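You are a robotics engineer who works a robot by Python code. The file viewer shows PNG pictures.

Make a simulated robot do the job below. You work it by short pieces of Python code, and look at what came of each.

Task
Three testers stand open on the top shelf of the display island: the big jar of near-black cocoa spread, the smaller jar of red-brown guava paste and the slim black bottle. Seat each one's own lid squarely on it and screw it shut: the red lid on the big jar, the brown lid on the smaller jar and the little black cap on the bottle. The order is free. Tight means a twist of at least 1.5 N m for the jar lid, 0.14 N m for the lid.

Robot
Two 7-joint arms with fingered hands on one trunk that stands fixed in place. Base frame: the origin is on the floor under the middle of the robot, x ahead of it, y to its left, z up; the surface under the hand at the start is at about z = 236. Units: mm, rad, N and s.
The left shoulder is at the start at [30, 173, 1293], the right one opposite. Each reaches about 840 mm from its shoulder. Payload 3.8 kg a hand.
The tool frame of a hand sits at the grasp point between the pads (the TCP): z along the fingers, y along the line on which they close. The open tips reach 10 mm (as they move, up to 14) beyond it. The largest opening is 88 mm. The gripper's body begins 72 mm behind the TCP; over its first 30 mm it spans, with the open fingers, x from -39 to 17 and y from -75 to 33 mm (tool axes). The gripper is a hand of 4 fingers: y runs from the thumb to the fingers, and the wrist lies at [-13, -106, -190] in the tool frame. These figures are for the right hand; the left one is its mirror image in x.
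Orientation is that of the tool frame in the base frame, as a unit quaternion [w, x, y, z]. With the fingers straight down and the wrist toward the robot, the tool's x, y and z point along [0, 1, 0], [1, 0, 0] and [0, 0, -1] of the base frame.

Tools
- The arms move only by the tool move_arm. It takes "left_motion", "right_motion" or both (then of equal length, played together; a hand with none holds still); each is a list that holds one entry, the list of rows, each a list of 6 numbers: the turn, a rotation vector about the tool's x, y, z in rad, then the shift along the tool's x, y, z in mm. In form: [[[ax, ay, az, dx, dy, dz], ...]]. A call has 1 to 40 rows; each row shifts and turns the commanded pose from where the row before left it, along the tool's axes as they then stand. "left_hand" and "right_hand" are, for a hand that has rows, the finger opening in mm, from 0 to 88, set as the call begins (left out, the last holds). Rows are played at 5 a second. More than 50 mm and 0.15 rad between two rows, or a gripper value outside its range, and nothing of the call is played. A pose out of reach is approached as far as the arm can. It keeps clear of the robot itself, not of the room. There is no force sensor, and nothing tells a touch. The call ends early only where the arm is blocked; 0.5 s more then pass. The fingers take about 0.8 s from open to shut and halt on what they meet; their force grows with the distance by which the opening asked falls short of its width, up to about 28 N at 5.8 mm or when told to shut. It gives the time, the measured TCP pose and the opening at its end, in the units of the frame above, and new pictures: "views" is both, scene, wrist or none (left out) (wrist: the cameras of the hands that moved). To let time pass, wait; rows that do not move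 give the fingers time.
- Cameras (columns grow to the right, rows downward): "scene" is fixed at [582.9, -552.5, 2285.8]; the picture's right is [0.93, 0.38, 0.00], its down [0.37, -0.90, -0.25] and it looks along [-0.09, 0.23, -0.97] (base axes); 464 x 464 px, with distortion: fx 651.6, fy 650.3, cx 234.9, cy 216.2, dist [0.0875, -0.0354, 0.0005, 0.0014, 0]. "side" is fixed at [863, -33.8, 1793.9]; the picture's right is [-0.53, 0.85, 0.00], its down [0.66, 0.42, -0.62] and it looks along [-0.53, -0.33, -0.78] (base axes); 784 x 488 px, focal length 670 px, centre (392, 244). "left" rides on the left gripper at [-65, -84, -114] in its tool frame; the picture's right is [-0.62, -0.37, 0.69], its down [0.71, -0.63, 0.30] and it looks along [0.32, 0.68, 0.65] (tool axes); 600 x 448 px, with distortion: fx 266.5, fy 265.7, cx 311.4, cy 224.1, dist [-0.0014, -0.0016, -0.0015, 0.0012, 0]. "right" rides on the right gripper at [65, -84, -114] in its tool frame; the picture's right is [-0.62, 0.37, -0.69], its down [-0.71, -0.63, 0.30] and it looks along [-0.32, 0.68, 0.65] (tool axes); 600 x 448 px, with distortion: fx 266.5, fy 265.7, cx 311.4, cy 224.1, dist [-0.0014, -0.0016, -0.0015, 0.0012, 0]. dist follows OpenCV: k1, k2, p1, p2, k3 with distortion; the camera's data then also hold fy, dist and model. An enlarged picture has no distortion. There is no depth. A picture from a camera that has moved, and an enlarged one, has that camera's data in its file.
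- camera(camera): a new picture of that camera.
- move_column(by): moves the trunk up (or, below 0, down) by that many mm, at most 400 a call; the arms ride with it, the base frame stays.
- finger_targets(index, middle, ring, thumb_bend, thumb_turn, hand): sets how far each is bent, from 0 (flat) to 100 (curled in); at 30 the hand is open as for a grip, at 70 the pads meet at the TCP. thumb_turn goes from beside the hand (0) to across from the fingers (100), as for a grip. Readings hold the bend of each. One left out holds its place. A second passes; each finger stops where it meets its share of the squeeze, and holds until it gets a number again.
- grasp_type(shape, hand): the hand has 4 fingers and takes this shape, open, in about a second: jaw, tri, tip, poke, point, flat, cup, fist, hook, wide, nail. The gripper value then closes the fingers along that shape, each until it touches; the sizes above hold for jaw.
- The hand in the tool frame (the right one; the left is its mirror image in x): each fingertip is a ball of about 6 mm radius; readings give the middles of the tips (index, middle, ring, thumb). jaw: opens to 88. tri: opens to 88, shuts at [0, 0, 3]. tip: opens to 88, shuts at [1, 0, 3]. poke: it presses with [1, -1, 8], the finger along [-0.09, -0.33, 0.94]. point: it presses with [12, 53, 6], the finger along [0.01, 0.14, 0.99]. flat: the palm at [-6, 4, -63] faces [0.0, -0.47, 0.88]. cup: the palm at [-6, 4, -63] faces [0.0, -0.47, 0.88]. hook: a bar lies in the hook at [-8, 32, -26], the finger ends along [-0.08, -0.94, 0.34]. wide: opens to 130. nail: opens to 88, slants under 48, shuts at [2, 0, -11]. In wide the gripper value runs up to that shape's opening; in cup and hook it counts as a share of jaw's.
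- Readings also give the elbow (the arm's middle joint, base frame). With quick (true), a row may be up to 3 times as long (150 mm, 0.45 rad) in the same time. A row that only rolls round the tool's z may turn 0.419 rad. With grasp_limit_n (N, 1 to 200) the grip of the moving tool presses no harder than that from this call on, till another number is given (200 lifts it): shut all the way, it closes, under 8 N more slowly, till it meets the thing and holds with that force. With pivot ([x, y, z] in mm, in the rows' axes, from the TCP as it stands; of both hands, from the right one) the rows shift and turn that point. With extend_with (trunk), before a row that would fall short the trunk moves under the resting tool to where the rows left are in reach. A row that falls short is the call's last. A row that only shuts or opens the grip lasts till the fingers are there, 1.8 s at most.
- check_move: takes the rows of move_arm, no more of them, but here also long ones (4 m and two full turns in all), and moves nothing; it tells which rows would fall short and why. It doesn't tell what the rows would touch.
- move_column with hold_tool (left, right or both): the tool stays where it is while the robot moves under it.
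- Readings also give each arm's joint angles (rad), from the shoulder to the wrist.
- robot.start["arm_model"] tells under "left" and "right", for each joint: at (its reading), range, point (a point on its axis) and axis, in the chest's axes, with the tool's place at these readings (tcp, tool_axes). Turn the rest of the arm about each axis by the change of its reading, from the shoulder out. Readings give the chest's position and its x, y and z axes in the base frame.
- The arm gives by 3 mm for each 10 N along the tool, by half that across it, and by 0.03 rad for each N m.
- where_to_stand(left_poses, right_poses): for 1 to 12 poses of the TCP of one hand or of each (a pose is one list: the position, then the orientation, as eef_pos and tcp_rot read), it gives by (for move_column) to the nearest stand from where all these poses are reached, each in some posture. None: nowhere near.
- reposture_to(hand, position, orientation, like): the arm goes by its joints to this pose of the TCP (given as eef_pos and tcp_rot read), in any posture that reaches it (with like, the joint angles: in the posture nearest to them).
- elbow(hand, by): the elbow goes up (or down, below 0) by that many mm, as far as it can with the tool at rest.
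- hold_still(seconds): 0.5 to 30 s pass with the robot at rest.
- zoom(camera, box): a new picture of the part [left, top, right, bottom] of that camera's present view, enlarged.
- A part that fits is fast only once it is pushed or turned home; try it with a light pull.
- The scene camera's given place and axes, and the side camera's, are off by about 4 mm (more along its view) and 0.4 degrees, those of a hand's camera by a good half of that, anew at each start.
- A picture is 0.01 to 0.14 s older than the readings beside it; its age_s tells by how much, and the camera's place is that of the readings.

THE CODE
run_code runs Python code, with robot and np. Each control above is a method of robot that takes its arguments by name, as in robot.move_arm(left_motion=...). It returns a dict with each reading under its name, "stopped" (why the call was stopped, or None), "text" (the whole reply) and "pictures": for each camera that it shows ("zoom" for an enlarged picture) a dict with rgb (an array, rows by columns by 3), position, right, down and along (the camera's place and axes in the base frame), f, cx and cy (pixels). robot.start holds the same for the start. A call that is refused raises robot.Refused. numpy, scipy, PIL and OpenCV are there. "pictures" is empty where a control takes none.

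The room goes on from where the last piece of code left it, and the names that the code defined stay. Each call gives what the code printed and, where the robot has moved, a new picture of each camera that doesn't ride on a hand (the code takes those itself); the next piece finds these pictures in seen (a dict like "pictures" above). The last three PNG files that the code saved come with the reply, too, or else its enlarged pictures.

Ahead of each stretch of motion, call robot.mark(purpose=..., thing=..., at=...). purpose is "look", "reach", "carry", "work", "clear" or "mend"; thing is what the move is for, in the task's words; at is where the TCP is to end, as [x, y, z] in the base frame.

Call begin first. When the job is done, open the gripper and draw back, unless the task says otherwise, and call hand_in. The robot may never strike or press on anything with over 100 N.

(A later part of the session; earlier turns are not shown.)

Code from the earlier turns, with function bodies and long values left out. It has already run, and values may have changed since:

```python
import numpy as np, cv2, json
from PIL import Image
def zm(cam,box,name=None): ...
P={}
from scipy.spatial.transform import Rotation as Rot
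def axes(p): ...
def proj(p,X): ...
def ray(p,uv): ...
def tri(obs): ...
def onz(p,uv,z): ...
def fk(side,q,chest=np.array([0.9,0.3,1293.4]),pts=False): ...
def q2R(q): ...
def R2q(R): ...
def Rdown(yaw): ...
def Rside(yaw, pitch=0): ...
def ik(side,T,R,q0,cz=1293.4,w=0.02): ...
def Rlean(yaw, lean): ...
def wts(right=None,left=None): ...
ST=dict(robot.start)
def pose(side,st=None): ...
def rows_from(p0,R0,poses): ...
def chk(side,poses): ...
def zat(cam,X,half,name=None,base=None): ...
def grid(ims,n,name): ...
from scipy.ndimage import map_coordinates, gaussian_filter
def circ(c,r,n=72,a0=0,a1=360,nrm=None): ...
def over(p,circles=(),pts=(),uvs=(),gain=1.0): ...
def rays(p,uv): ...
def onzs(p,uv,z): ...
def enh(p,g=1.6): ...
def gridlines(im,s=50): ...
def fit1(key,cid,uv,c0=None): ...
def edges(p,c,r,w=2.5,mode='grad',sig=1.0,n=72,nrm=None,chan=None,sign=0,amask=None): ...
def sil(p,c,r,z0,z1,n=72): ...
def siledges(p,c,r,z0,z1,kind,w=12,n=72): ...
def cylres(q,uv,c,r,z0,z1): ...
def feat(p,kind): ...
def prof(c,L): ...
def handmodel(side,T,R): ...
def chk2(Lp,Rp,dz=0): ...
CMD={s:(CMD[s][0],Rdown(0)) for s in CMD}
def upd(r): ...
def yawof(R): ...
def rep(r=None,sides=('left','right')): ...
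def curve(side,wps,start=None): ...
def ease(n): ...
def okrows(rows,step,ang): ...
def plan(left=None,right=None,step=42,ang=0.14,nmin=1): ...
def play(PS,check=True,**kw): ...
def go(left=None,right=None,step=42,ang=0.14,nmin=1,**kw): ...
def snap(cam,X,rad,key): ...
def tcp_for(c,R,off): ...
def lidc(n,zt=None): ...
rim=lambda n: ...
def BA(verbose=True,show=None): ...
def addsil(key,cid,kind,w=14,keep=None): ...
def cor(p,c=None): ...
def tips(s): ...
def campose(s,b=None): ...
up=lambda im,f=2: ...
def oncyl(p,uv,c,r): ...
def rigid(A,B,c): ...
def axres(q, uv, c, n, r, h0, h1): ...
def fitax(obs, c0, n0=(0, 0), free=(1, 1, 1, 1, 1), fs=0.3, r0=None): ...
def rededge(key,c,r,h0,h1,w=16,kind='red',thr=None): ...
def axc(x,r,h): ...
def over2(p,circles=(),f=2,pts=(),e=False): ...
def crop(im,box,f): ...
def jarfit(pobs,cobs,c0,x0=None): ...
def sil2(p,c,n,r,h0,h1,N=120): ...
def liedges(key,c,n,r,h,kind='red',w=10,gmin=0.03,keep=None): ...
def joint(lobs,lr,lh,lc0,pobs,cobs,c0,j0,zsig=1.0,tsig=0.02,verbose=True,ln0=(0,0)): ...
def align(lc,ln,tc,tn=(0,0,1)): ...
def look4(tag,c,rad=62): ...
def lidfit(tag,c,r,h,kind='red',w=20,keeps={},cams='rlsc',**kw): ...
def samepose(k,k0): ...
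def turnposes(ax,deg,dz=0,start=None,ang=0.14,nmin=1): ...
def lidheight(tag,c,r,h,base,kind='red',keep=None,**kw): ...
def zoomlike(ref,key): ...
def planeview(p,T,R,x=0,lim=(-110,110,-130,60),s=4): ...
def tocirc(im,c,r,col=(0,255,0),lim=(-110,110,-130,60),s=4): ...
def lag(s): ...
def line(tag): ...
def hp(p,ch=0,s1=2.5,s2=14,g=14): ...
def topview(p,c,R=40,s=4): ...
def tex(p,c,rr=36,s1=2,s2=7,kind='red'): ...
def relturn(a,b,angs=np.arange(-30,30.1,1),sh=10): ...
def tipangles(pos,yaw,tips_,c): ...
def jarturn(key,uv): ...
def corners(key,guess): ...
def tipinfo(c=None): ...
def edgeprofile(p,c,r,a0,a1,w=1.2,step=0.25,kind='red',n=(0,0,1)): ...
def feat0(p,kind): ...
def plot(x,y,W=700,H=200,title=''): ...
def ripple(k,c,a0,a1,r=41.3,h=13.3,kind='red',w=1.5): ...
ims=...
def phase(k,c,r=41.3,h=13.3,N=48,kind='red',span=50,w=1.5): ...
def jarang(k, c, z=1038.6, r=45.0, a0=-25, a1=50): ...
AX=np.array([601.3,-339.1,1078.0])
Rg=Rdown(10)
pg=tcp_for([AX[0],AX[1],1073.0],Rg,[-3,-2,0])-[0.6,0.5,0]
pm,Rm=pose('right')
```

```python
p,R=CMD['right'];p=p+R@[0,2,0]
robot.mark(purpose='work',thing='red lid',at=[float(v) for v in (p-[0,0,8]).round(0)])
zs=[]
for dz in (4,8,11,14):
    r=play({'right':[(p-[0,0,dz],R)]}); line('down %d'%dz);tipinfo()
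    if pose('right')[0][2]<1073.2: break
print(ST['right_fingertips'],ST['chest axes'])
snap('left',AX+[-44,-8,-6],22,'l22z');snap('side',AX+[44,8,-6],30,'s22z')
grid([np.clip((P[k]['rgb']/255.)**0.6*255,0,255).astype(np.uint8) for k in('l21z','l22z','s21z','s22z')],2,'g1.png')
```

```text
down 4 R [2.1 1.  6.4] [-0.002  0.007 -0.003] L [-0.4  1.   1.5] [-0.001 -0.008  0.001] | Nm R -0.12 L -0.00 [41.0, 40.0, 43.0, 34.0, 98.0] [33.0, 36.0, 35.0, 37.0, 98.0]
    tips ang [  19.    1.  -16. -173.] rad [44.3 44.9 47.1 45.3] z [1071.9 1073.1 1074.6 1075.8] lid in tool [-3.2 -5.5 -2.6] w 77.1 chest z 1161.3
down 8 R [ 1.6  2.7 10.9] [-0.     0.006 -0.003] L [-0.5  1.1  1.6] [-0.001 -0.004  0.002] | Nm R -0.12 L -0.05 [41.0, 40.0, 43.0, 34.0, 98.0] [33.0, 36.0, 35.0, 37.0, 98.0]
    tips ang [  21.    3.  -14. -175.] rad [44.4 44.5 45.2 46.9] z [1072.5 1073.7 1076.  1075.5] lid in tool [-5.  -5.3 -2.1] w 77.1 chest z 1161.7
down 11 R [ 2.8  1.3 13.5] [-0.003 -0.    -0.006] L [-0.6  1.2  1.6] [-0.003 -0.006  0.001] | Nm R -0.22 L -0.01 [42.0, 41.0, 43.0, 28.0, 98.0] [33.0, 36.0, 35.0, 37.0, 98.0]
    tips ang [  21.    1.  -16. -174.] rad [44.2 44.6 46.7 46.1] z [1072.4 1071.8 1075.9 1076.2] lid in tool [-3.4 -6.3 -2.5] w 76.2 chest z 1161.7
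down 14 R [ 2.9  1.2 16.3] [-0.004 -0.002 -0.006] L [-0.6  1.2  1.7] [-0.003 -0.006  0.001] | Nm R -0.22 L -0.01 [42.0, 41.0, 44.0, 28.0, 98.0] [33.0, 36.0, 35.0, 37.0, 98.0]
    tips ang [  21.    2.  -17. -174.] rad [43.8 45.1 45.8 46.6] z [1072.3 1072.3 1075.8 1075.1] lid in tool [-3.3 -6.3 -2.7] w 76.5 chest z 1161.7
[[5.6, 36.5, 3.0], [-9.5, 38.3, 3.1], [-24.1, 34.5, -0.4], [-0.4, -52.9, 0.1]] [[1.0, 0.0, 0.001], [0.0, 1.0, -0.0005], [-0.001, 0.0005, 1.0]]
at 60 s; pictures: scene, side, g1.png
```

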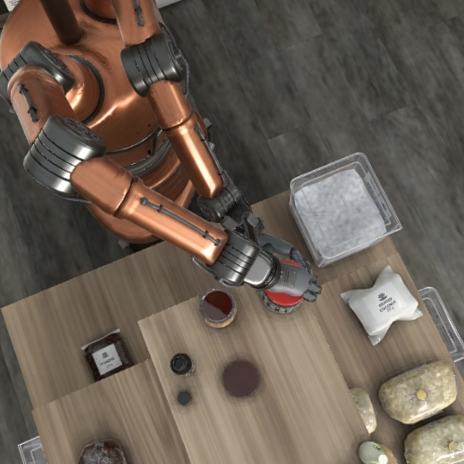

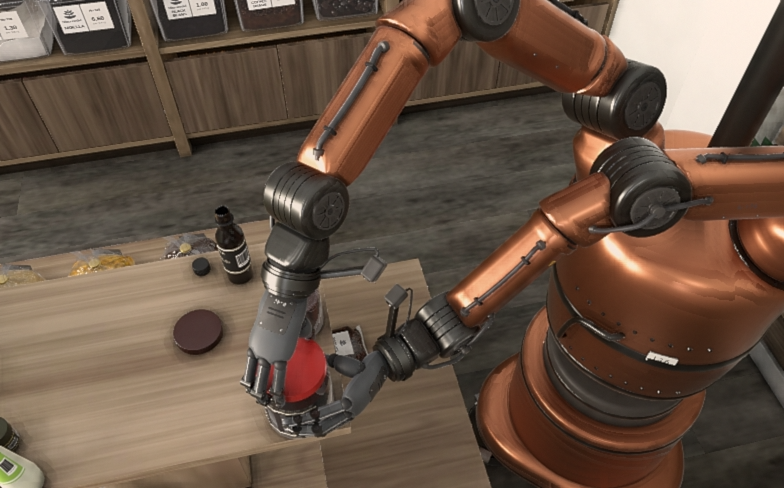

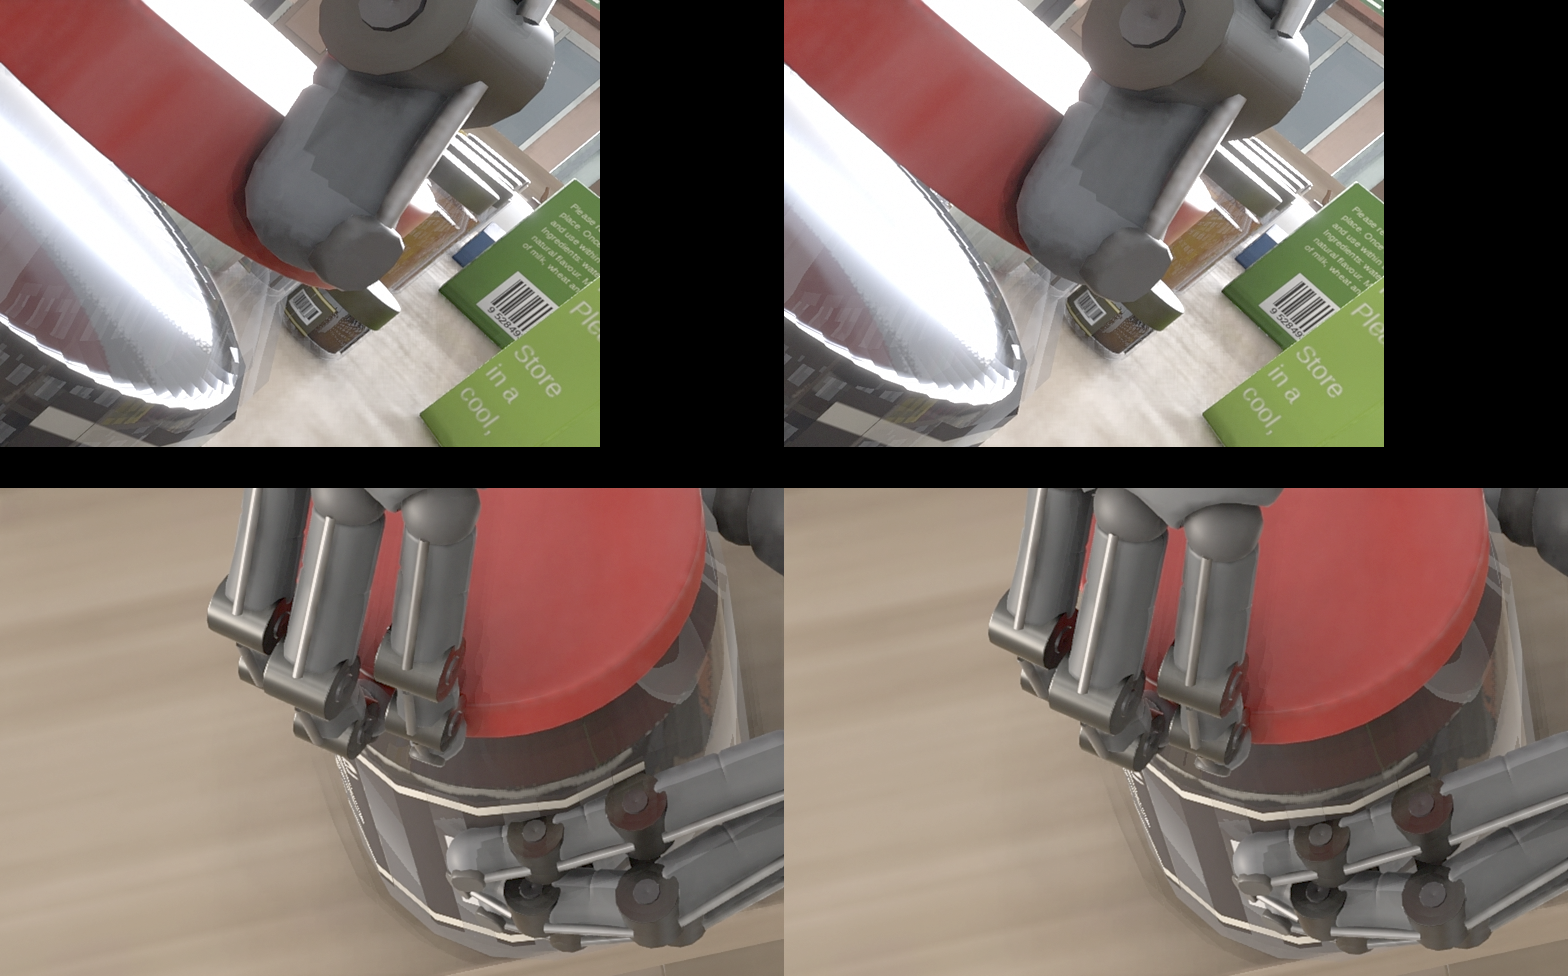

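```python
def full(tag):
    out=line(tag);T,R=pose('right');print('     err tool',(R.T@lag('right')[0]).round(1),'tips',ST['right_fingertips']);tipinfo();return out
def lidphase(tag,c=None,r=41.3,h=13.3):
    c=AX if c is None else c
    T,R=pose('right');y=np.radians(yawof(R)+120)
    snap('right',c+[r*np.cos(y),r*np.sin(y),-h+3],24,'r'+tag+'z');snap('side',c-[0,0,20],68,'s'+tag)
    return phase('r'+tag+'z',c,r,h)
B0=[-0.003,0.001];tot=0;hist=[]
print('before',lidphase('22'),jarang('s22',AX))
robot.mark(purpose='work',thing='red lid',at=[float(v) for v in (CMD['right'][0]+[0,0,11]).round(0)])
for i,(d,dz) in enumerate(((4,11),(4,0),(3,0),(3,0),(3,0))):
    ps=turnposes(AX,-d,dz,nmin=2 if dz else 1)
    ex=(CMD['right'][1].T@lag('right')[0])[0]
    sh=-max(0,ex-1.2)*0.8
    ps=[(p+R@[sh,0,0],R) for p,R in ps]
    r=play({'right':ps});tot+=d
    tr,tl,el=full(str(tot));hist.append(tr);print('     shift',round(sh,1),'lid',lidphase('23_%d'%i)[:2],'jar',jarang('s23_%d'%i,AX))
    if tr>2.0 or tl>1.75 or tr<max(hist)-0.2 or np.linalg.norm(el[:2]-[-0.6,1.2])>3.5: break
look4('23',AX)
grid([P[k+'23']['rgb'] for k in 'rlsc'],2,'g1.png')
```

```text
before (6.1, 0.03, array([ 600.98, -340.32])) (8.5, 0.31)
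4 R [1.6 1.6 6.9] [0.001 0.001 0.008] L [-0.5  0.6  1.7] [-0.004 -0.009 -0.004] | Nm R 0.38 L 0.17 [42.0, 40.0, 44.0, 28.0, 100.0] [33.0, 36.0, 35.0, 37.0, 98.0]
     err tool [ 1.4  1.7 -6.9] tips [[5.6, 36.5, 3.0], [-10.2, 38.7, 2.6], [-24.1, 36.1, -0.3], [-3.2, -51.6, 0.0]]
    tips ang [  19.   -2.  -20. -174.] rad [42.7 44.2 45.8 46.5] z [1073.9 1074.2 1077.1 1077. ] lid in tool [-3.9 -5.1 -1.1] w 77.0 chest z 1161.9
     shift 0.0 lid (5.4, 0.035) jar (6.2, 0.43)
8 R [1.5 1.7 6.9] [0.003 0.006 0.022] L [ 0.4 -0.3  0.6] [-0.004 -0.007 -0.012] | Nm R 0.82 L 0.44 [42.0, 40.0, 43.0, 28.0, 100.0] [33.0, 36.0, 35.0, 37.0, 98.0]
     err tool [ 1.7  1.5 -6.9] tips [[7.1, 36.6, 3.1], [-8.1, 39.1, 3.7], [-22.8, 36.2, 0.0], [-4.6, -51.2, -0.2]]
    tips ang [  18.   -2.  -21. -176.] rad [43.  44.2 45.2 46.3] z [1073.6 1073.  1076.6 1077.4] lid in tool [-4.  -4.9 -1.1] w 76.8 chest z 1162.0
     shift -0.1 lid (4.7, 0.038) jar (3.4, 0.48)
11 R [2.1 1.9 6.1] [0.006 0.006 0.029] L [ 0.3 -0.7  0.5] [-0.007 -0.005 -0.022] | Nm R 1.06 L 0.78 [42.0, 40.0, 43.0, 28.0, 100.0] [33.0, 36.0, 35.0, 37.0, 98.0]
     err tool [ 1.9  2.1 -6.1] tips [[8.0, 37.8, 2.6], [-8.1, 39.1, 3.7], [-23.8, 36.4, 0.3], [-4.6, -51.2, -0.2]]
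    tips ang [  16.   -5.  -25. -178.] rad [44.9 44.8 46.4 45.7] z [1073.3 1072.1 1075.5 1076.6] lid in tool [-3.8 -5.6 -1.9] w 76.8 chest z 1162.0
     shift -0.4 lid (3.5, 0.034) jar (23.0, 0.29)
14 R [2.1 4.3 5.5] [0.001 0.001 0.033] L [0.2 0.1 0.6] [-0.007 -0.005 -0.026] | Nm R 1.20 L 0.91 [43.0, 40.0, 43.0, 34.0, 97.0] [33.0, 36.0, 35.0, 37.0, 98.0]
     err tool [ 4.4  1.9 -5.5] tips [[6.9, 36.0, 3.8], [-9.7, 38.4, 2.9], [-23.8, 36.4, 0.3], [1.5, -51.4, 1.0]]
    tips ang [ 15.  -7. -25. 169.] rad [43.2 43.9 45.4 46.7] z [1071.7 1072.5 1075.1 1074.6] lid in tool [-5.8 -5.3 -2.5] w 76.8 chest z 1162.0
     shift -0.6 lid (2.7, 0.031) jar (22.8, 0.25)
17 R [2.3 6.7 6.4] [-0.001  0.004  0.044] L [-0.9 -1.4  1.4] [-0.007 -0.005 -0.035] | Nm R 1.58 L 1.20 [43.0, 40.0, 43.0, 34.0, 97.0] [33.0, 36.0, 35.0, 37.0, 98.0]
     err tool [ 6.8  1.8 -6.4] tips [[6.9, 36.0, 3.8], [-9.7, 38.4, 2.9], [-23.8, 36.4, 0.3], [0.6, -51.0, 1.4]]
    tips ang [ 12. -10. -28. 168.] rad [42.9 43.7 45.3 46.3] z [1072.4 1073.4 1076.  1075.2] lid in tool [-5.6 -5.1 -1.6] w 76.4 chest z 1162.0
     shift -2.6 lid (2.6, 0.03) jar (3.3, 0.13)
at 63 s; pictures: scene, side, g1.png
```

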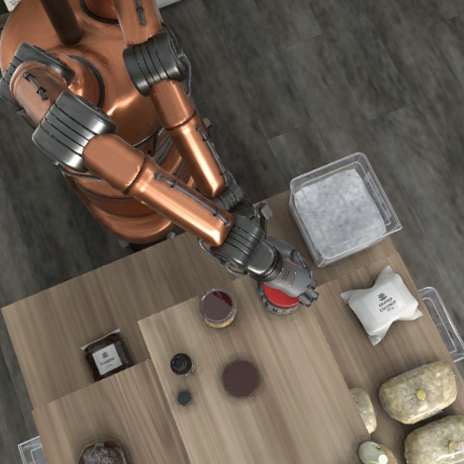

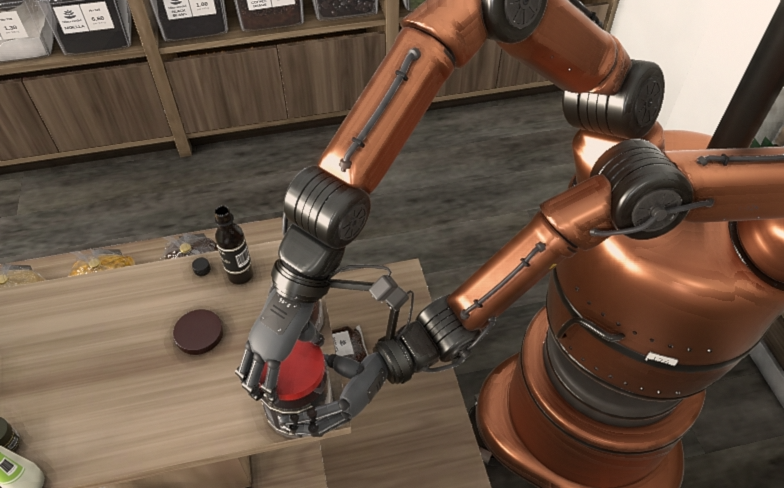

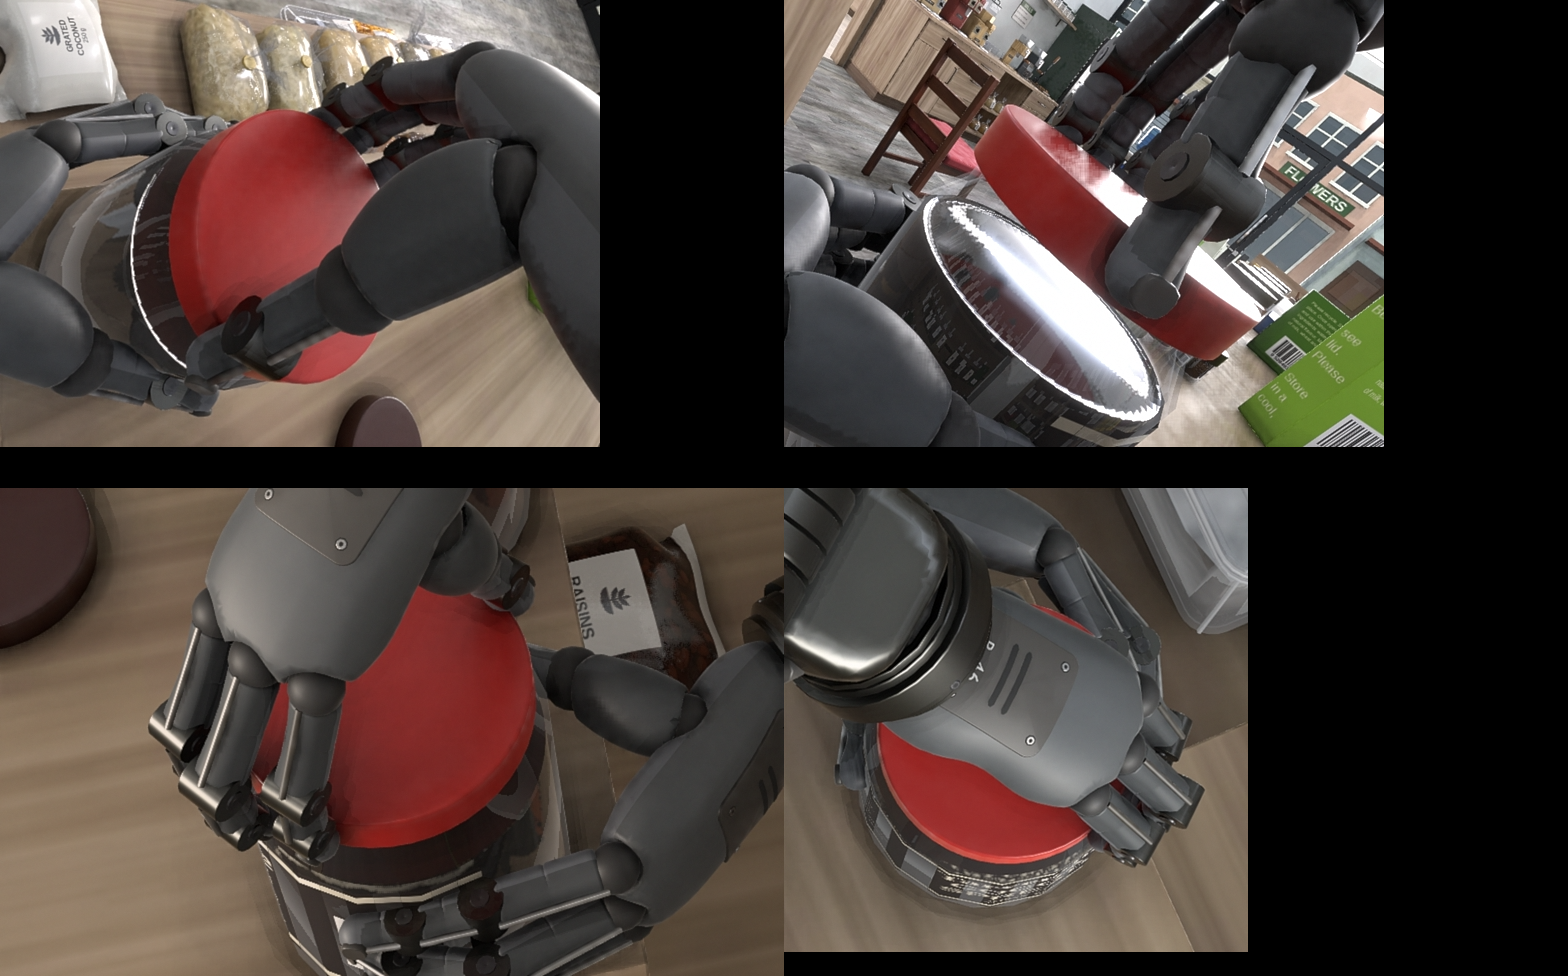

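```python
for i,(d,dz,sh) in enumerate(((2.5,-1.5,-0.5),(2,-0.5,-0.5),(2,0,0))):
    ps=[(p+R@[sh,0,0],R) for p,R in turnposes(AX,-d,dz)]
    r=play({'right':ps});tot+=d
    tr,tl,el=full(str(tot));hist.append(tr);print('     lid',lidphase('24_%d'%i),ST['left_fingertips'])
    if tr>1.95 or tl>1.6 or tr<max(hist)-0.2 or np.linalg.norm(el[:2]-[-0.6,1.2])>5: break
look4('24',AX)
grid([P[k+'24']['rgb'] for k in 'rlsc'],2,'g1.png')
```

```text
19.5 R [1.9 5.9 6.7] [0.005 0.004 0.05 ] L [-0.4 -1.   1.4] [-0.009 -0.007 -0.034] | Nm R 1.76 L 1.16 [43.0, 40.0, 43.0, 28.0, 98.0] [33.0, 37.0, 36.0, 36.0, 98.0]
     err tool [ 6.1  1.2 -6.7] tips [[6.7, 36.2, 4.5], [-9.7, 38.4, 2.9], [-23.8, 36.4, 0.3], [0.0, -51.4, 1.1]]
    tips ang [  9. -14. -32. 168.] rad [42.1 43.1 45.2 47.2] z [1070.6 1072.1 1074.6 1074.3] lid in tool [-4.3 -4.4 -2.8] w 76.4 chest z 1162.0
     lid (0.1, 0.032, array([ 599.85, -342.88])) [[-5.3, 45.7, 3.5], [9.5, 41.8, 4.6], [23.5, 42.7, 1.3], [1.7, -50.8, 0.9]]
21.5 R [2.3 6.3 8. ] [0.004 0.001 0.051] L [-0.6 -1.2  0.2] [-0.007 -0.005 -0.035] | Nm R 1.79 L 1.20 [43.0, 40.0, 43.0, 28.0, 98.0] [34.0, 37.0, 36.0, 35.0, 98.0]
     err tool [ 6.6  1.3 -8. ] tips [[6.7, 36.2, 4.5], [-9.7, 38.4, 2.9], [-23.8, 36.4, 0.3], [-0.3, -51.8, 1.2]]
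    tips ang [  7. -16. -34. 167.] rad [42.2 43.2 45.3 47.5] z [1071.5 1073.  1075.5 1074.9] lid in tool [-4.3 -4.5 -2. ] w 76.6 chest z 1162.0
     lid (5.7, 0.024, array([ 602.27, -337.18])) [[-5.2, 45.1, 3.7], [9.5, 41.8, 4.6], [23.2, 43.4, 1.9], [1.3, -51.8, 0.8]]
23.5 R [2.2 6.1 8. ] [ 0.001 -0.002  0.049] L [-0.8 -1.2  0.2] [-0.006 -0.006 -0.038] | Nm R 1.72 L 1.29 [43.0, 40.0, 42.0, 28.0, 98.0] [34.0, 37.0, 36.0, 35.0, 98.0]
     err tool [ 6.4  1.  -8. ] tips [[6.9, 34.5, 4.9], [-9.7, 38.4, 2.9], [-24.6, 37.6, -0.6], [-2.6, -52.2, 0.8]]
    tips ang [  5. -18. -37. 167.] rad [40.3 43.  46.5 48. ] z [1071.2 1073.1 1076.6 1075.1] lid in tool [-4.2 -4.2 -2. ] w 76.6 chest z 1162.0
     lid (3.8, 0.026, array([ 608.26, -334.51])) [[-5.2, 45.1, 3.7], [9.5, 41.8, 4.6], [23.2, 43.4, 1.9], [1.9, -52.1, 0.1]]
at 65 s; pictures: scene, side, g1.png
```

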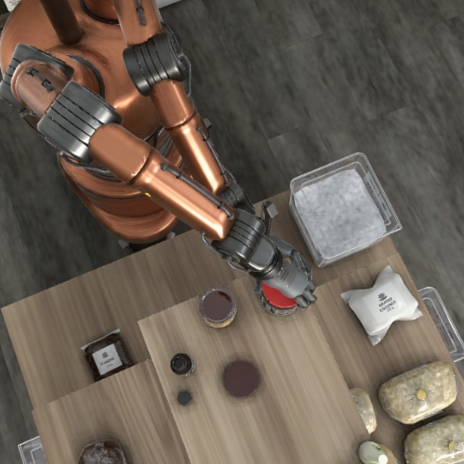

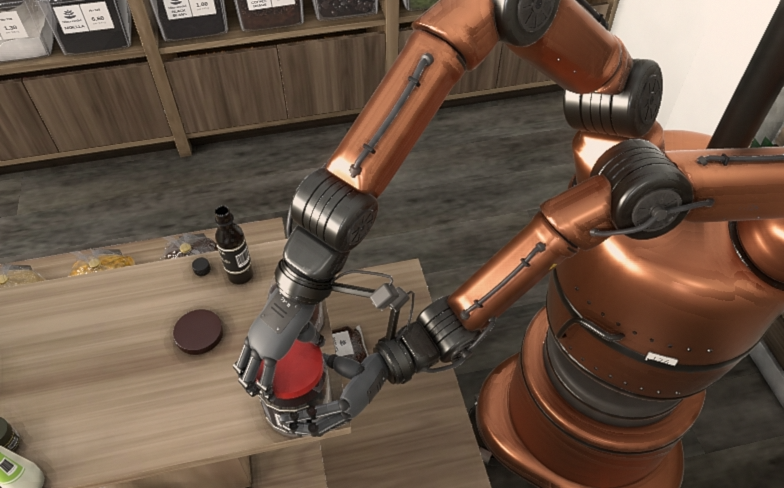

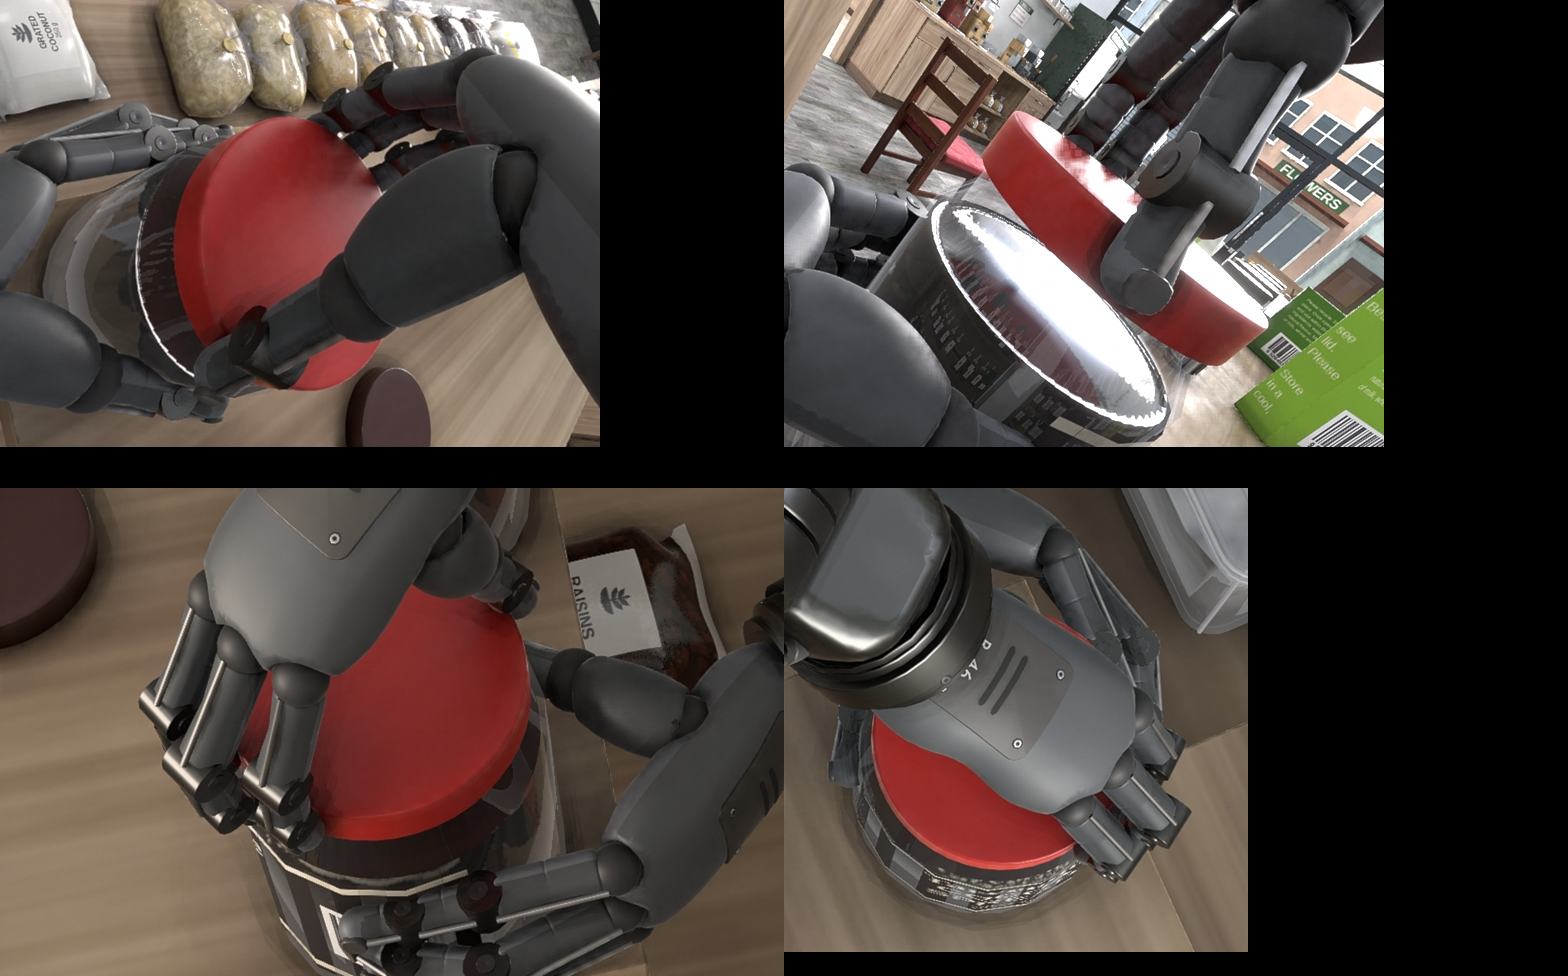

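```python
for i,(d,dz,sh) in enumerate(((2,-4,0),(2,-1,0))):
    ps=[(p+R@[sh,0,0],R) for p,R in turnposes(AX,-d,dz)]
    r=play({'right':ps});tot+=d
    tr,tl,el=full(str(tot));hist.append(tr)
    if tr>1.95 or tr<max(hist)-0.15: break
look4('25',AX)
grid([P[k+'25']['rgb'] for k in 'rlsc'],2,'g1.png')
```

```text
25.5 R [ 1.  -0.3 11.4] [-0.001 -0.006  0.035] L [-4.1  1.8  0.8] [-0.007 -0.    -0.025] | Nm R 1.27 L 0.88 [42.0, 40.0, 43.0, 28.0, 96.0] [37.0, 39.0, 39.0, 35.0, 97.0]
     err tool [ -0.1   1.1 -11.4] tips [[5.2, 35.5, 3.9], [-11.1, 39.8, 2.9], [-25.2, 35.6, 0.2], [2.9, -51.0, 0.6]]
    tips ang [ -9. -30. -48. 166.] rad [39.9 46.  48.4 46.8] z [1071.7 1072.7 1075.4 1074.5] lid in tool [ 2.3 -4.2 -2.6] w 76.3 chest z 1162.2
at 65 s; pictures: scene, side, g1.png
```

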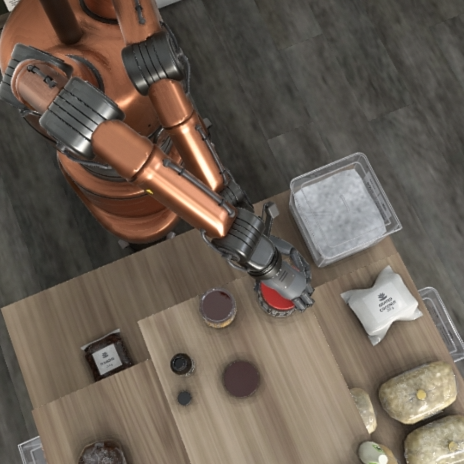

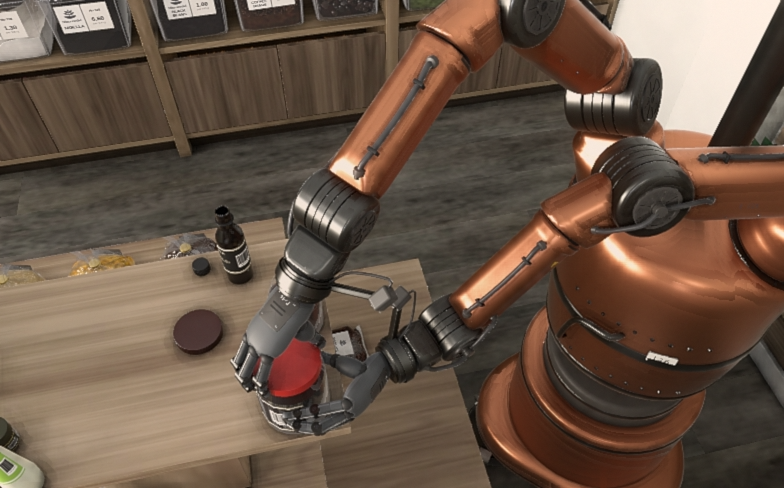

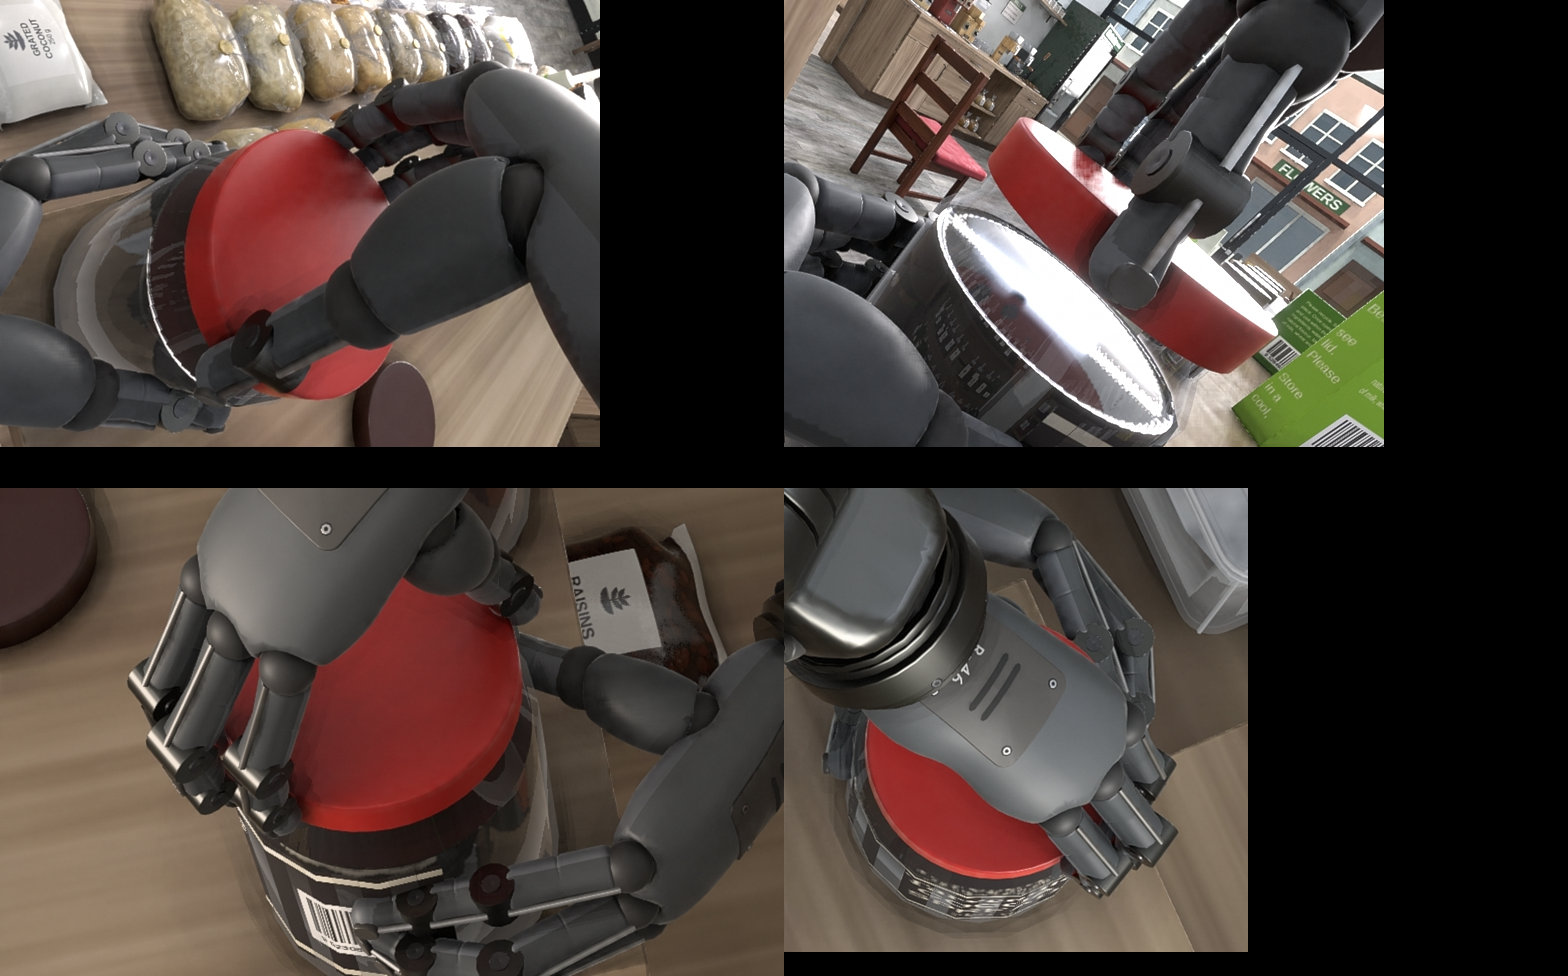

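```python
x25=lidfit('25',AX+[-4,-6,0],41.3,13.3,w=30,cams='sc',keeps={'s':lambda u,v:(u>310 and v>210)})
pm,Rm=pose('right');p,R=CMD['right']
Ru=Rot.from_rotvec([0,0,0.036]).as_matrix()@R
pu=np.array([pm[0]-0.8,pm[1]-0.3,pm[2]-3.5])
robot.mark(purpose='work',thing='red lid',at=[float(v) for v in (pu+[0,0,12]).round(0)])
pl,Rl=CMD['left']
r=play({'right':[((p+pu)/2,Ru),(pu,Ru)],'left':[(pl,Rl)]*2});line('eased')
r=play({'right':[(pu,Ru)]*2+[(pu+[0,0,4],Ru),(pu+[0,0,9],Ru),(pu+[0,0,12],Ru)],'left':[(pl,Rl)]*2+[(pl-Rl[:,2]*d,Rl) for d in(8,22,40)]},left_hand=122);full('lifted')
look4('26',AX+[-4,-6,5]);snap('side',[598,-345,1020],75,'s26b')
x26=lidfit('26',AX+[-4,-6,6],41.3,13.3,w=30,cams='rsc',keeps={'s':lambda u,v:(u>310 and v>210),'r':lambda u,v:not(180<u<300 and v>300)})
grid([P[k+'26']['rgb'] for k in 'rlc']+[P['s26b']['rgb']],2,'g1.png')
```

```text
lid top [ 597.35 -348.49 1075.85] tilt% [-5.93 -2.56] [('s25', 0.08, 0.0), ('c25', 0.52, 0.22)]
eased R [1.2 1.2 4.1] [0.    0.003 0.016] L [-3.4  1.8  0.1] [-0.002 -0.    -0.018] | Nm R 0.64 L 0.63 [42.0, 40.0, 43.0, 28.0, 96.0] [37.0, 38.0, 39.0, 34.0, 98.0]
lifted R [ 3.5  2.  12.3] [ 0.001 -0.007  0.002] L [-0.9  2.5  0.4] [-0.004 -0.001  0.001] | Nm R 0.17 L 0.01 [61.0, 56.0, 52.0, 66.0, 100.0] [17.0, 18.0, 16.0, 0.0, 100.0]
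     err tool [  2.8   3.  -12.3] tips [[4.6, 18.6, 2.1], [-9.1, 21.8, 0.7], [-23.3, 25.7, -0.1], [-1.1, -14.4, 2.8]]
    tips ang [ -3. -31. -49. 175.] rad [25.5 29.7 39.7  8. ] z [1094.2 1095.6 1096.4 1093.3] lid in tool [-0.  -6.6 18.2] w 24.6 chest z 1162.6
lid top [ 585.66 -347.16 1083.38] tilt% [-15.15  10.19] [('r26', 0.16, 0.06), ('s26', 1.29, 0.48), ('c26', 0.76, 0.36)]
at 69 s; pictures: scene, side, g1.png
```

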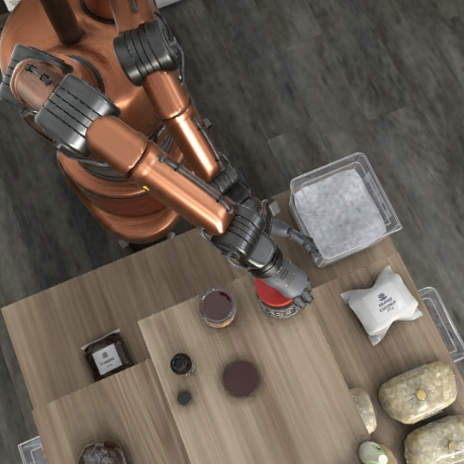

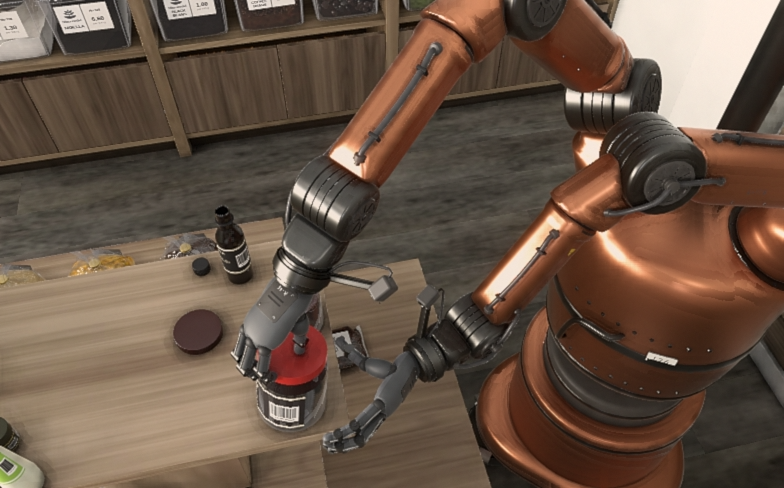

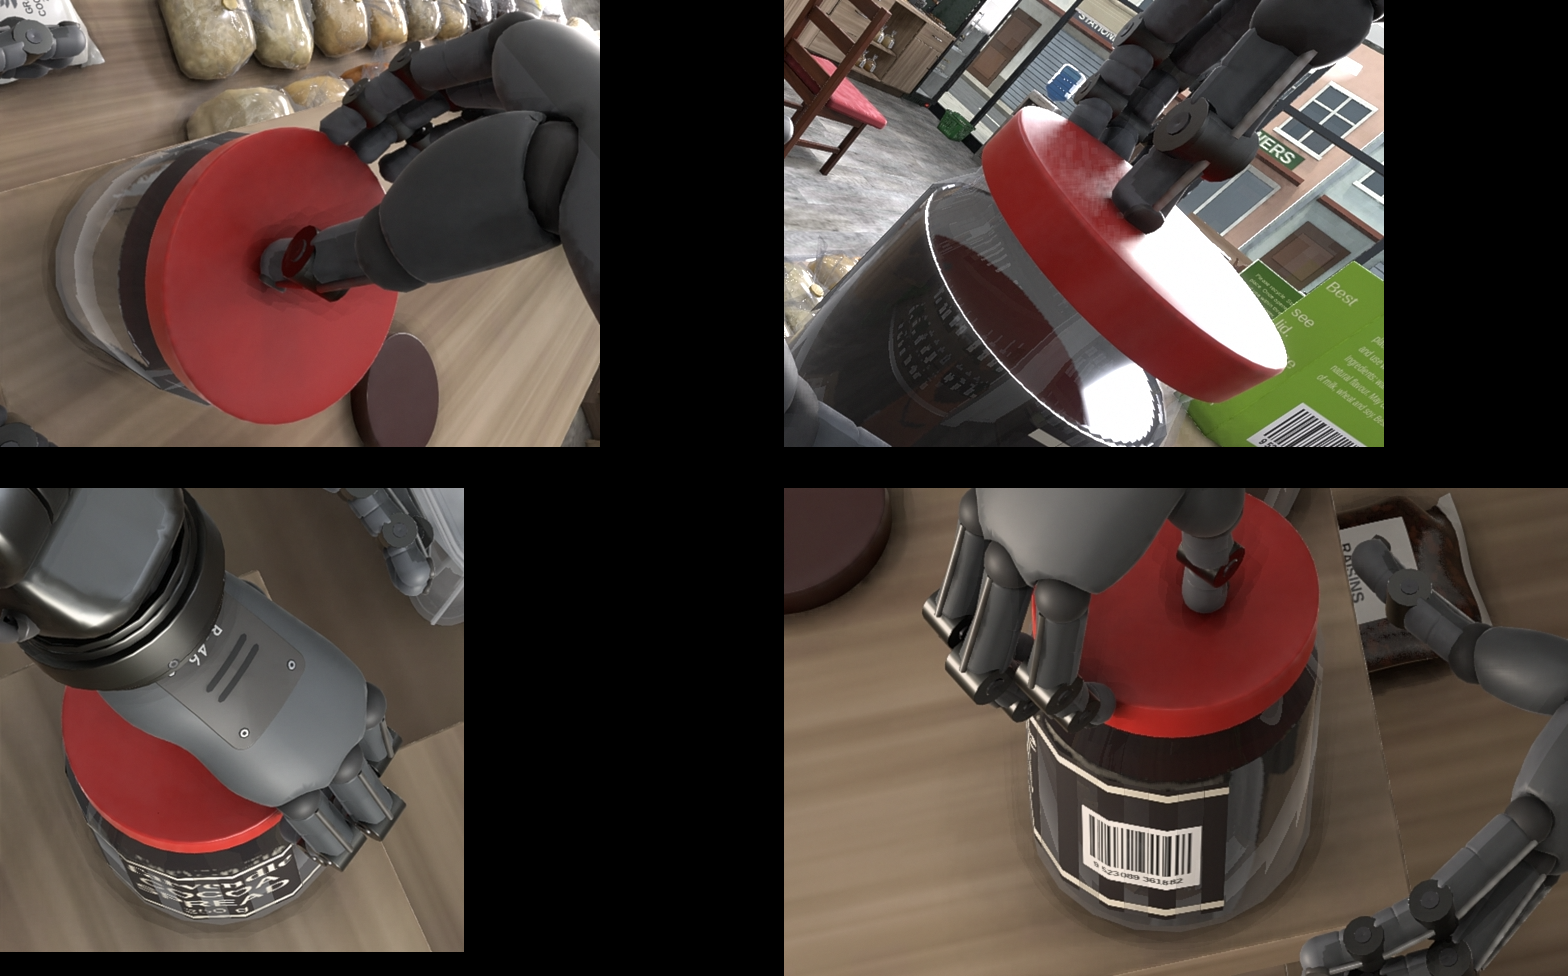

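```python
p,R=CMD['right']
robot.mark(purpose='mend',thing='big jar',at=[float(v) for v in (p+[18,-10,16]).round(0)])
PS={'right':[(p+d,R) for d in (np.array([3,-1,3]),np.array([8,-4,5]),np.array([13,-7,7]),np.array([17,-9,10]),np.array([18,-10,16]))]}
r=play(PS,right_hand=32); full('down')
look4('27',[602,-355,1078]);snap('side',[600,-355,1020],75,'s27b')
x27=lidfit('27',np.array([602,-357,1078]),41.3,13.3,w=40,cams='rsc',keeps={})
grid([P[k+'27']['rgb'] for k in 'rlc']+[P['s27b']['rgb']],2,'g1.png')
```

```text
down R [0.  0.1 2.4] [-0.003  0.    -0.001] L [-0.5  2.  -0.1] [-0.004 -0.001  0.001] | Nm R 0.07 L 0.01 [55.0, 55.0, 56.0, 56.0, 100.0] [17.0, 18.0, 16.0, 0.0, 100.0]
     err tool [ 0.1 -0.  -2.4] tips [[5.2, 22.2, 3.1], [-9.2, 21.8, 3.3], [-23.0, 22.5, -0.8], [0.7, -22.4, 2.9]]
    tips ang [-17. -35. -48. -96.] rad [45.7 48.4 55.4  7.5] z [1099.2 1099.  1103.2 1099.4] lid in tool [  8.2 -23.4  24.3] w 31.9 chest z 1162.4
lid top [ 603.23 -352.52 1077.65] tilt% [1.65 4.11] [('r27', 0.33, 0.05), ('s27', 0.45, 0.14), ('c27', 0.43, 0.05)]
at 70 s; pictures: scene, side, g1.png
```

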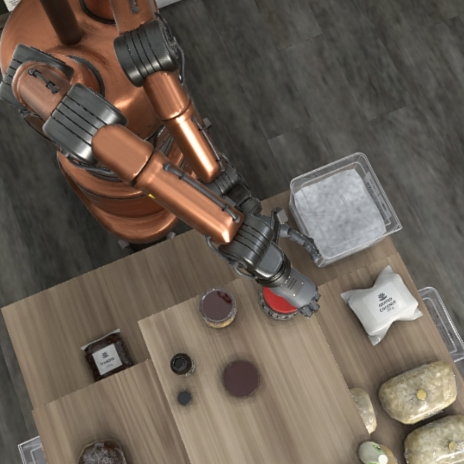

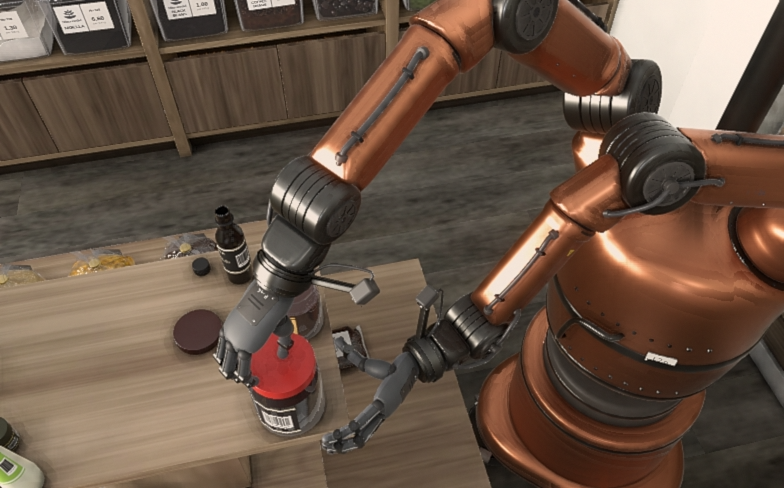

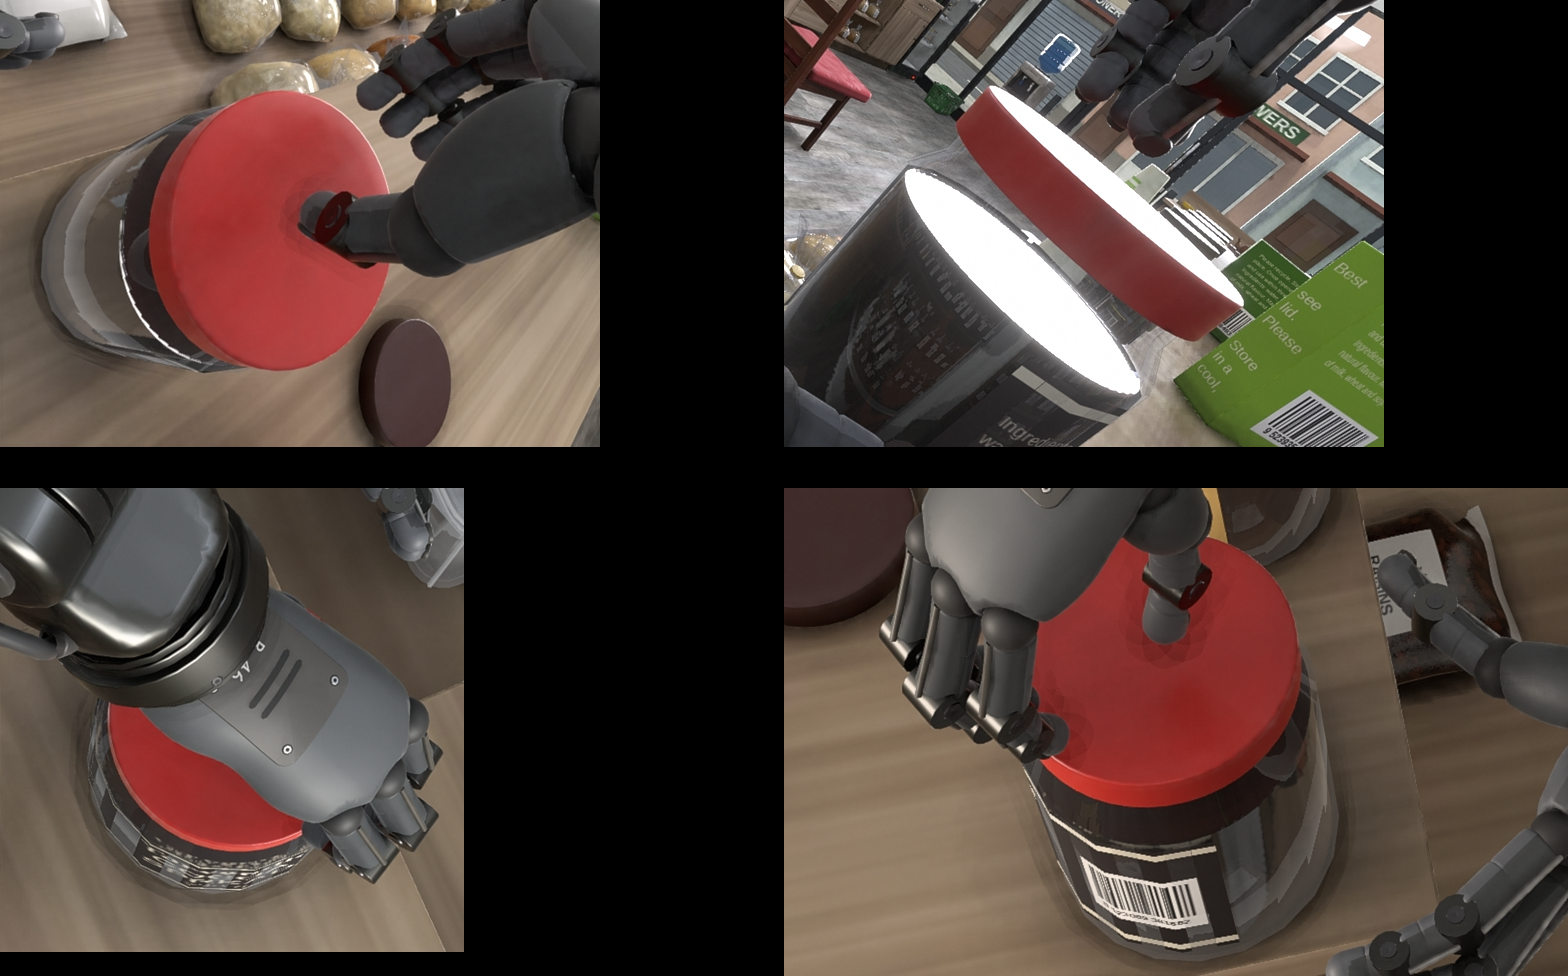

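```python
snap('side',[602,-352,1010],60,'s27c')
c27=np.array([603,-352.7,1077.7])
def refine(key,uv,win=4):
    g=cv2.cvtColor(P[key]['rgb'],cv2.COLOR_RGB2GRAY);return uv
Image.fromarray(up(enh(P['s27c'],1.3))).save('g1.png')
def fullphase(k,c,r=41.3,h=13.3,N=48,kind='red',rng=None):
    x,d=fitax([(k,liedges(k,c,[0,0,1],r,h,kind,w=20,gmin=0.02 if kind=='red' else 2),r,-h,0)],c,free=(1,1,0,0,0),fs=0.1)
    cam=np.array(P[k]['position']);a=np.degrees(np.arctan2(cam[1]-c[1],cam[0]-c[0]));out=[]
    for (a0,a1,z) in ((a-55,a+25,c[2]-h),):
        A,e=edgeprofile(P[k],[x[0],x[1],z],r,a0,a1,w=1.5,kind=kind);m=np.isfinite(e);A,e=A[m],e[m];e=e-np.polyval(np.polyfit(A-A.mean(),e,5),A-A.mean())
        zz=(np.clip(e,-.12,.12)*np.exp(1j*N*np.radians(A))).mean()*2;out.append((round(float(np.degrees(np.angle(zz))/N%(360/N)),1),round(float(abs(zz)),3)))
    return out,x[:2]
snap('right',c27,48,'r27z')
print('r10',fullphase('r10',np.array([601.4,-360.7,1077.5])),fullphase('r10b',np.array([601.4,-360.7,1077.5])))
print('r27',fullphase('r27',c27),fullphase('r27z',c27))
```

```text
r10 ([(1.2, 0.029)], array([ 601.39, -359.36])) ([(1.5, 0.03)], array([ 601.43, -359.36]))
r27 ([(2.8, 0.025)], array([ 602.84, -353.29])) ([(2.8, 0.025)], array([ 602.93, -353.4 ]))
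at 70 s; pictures: g1.png
```

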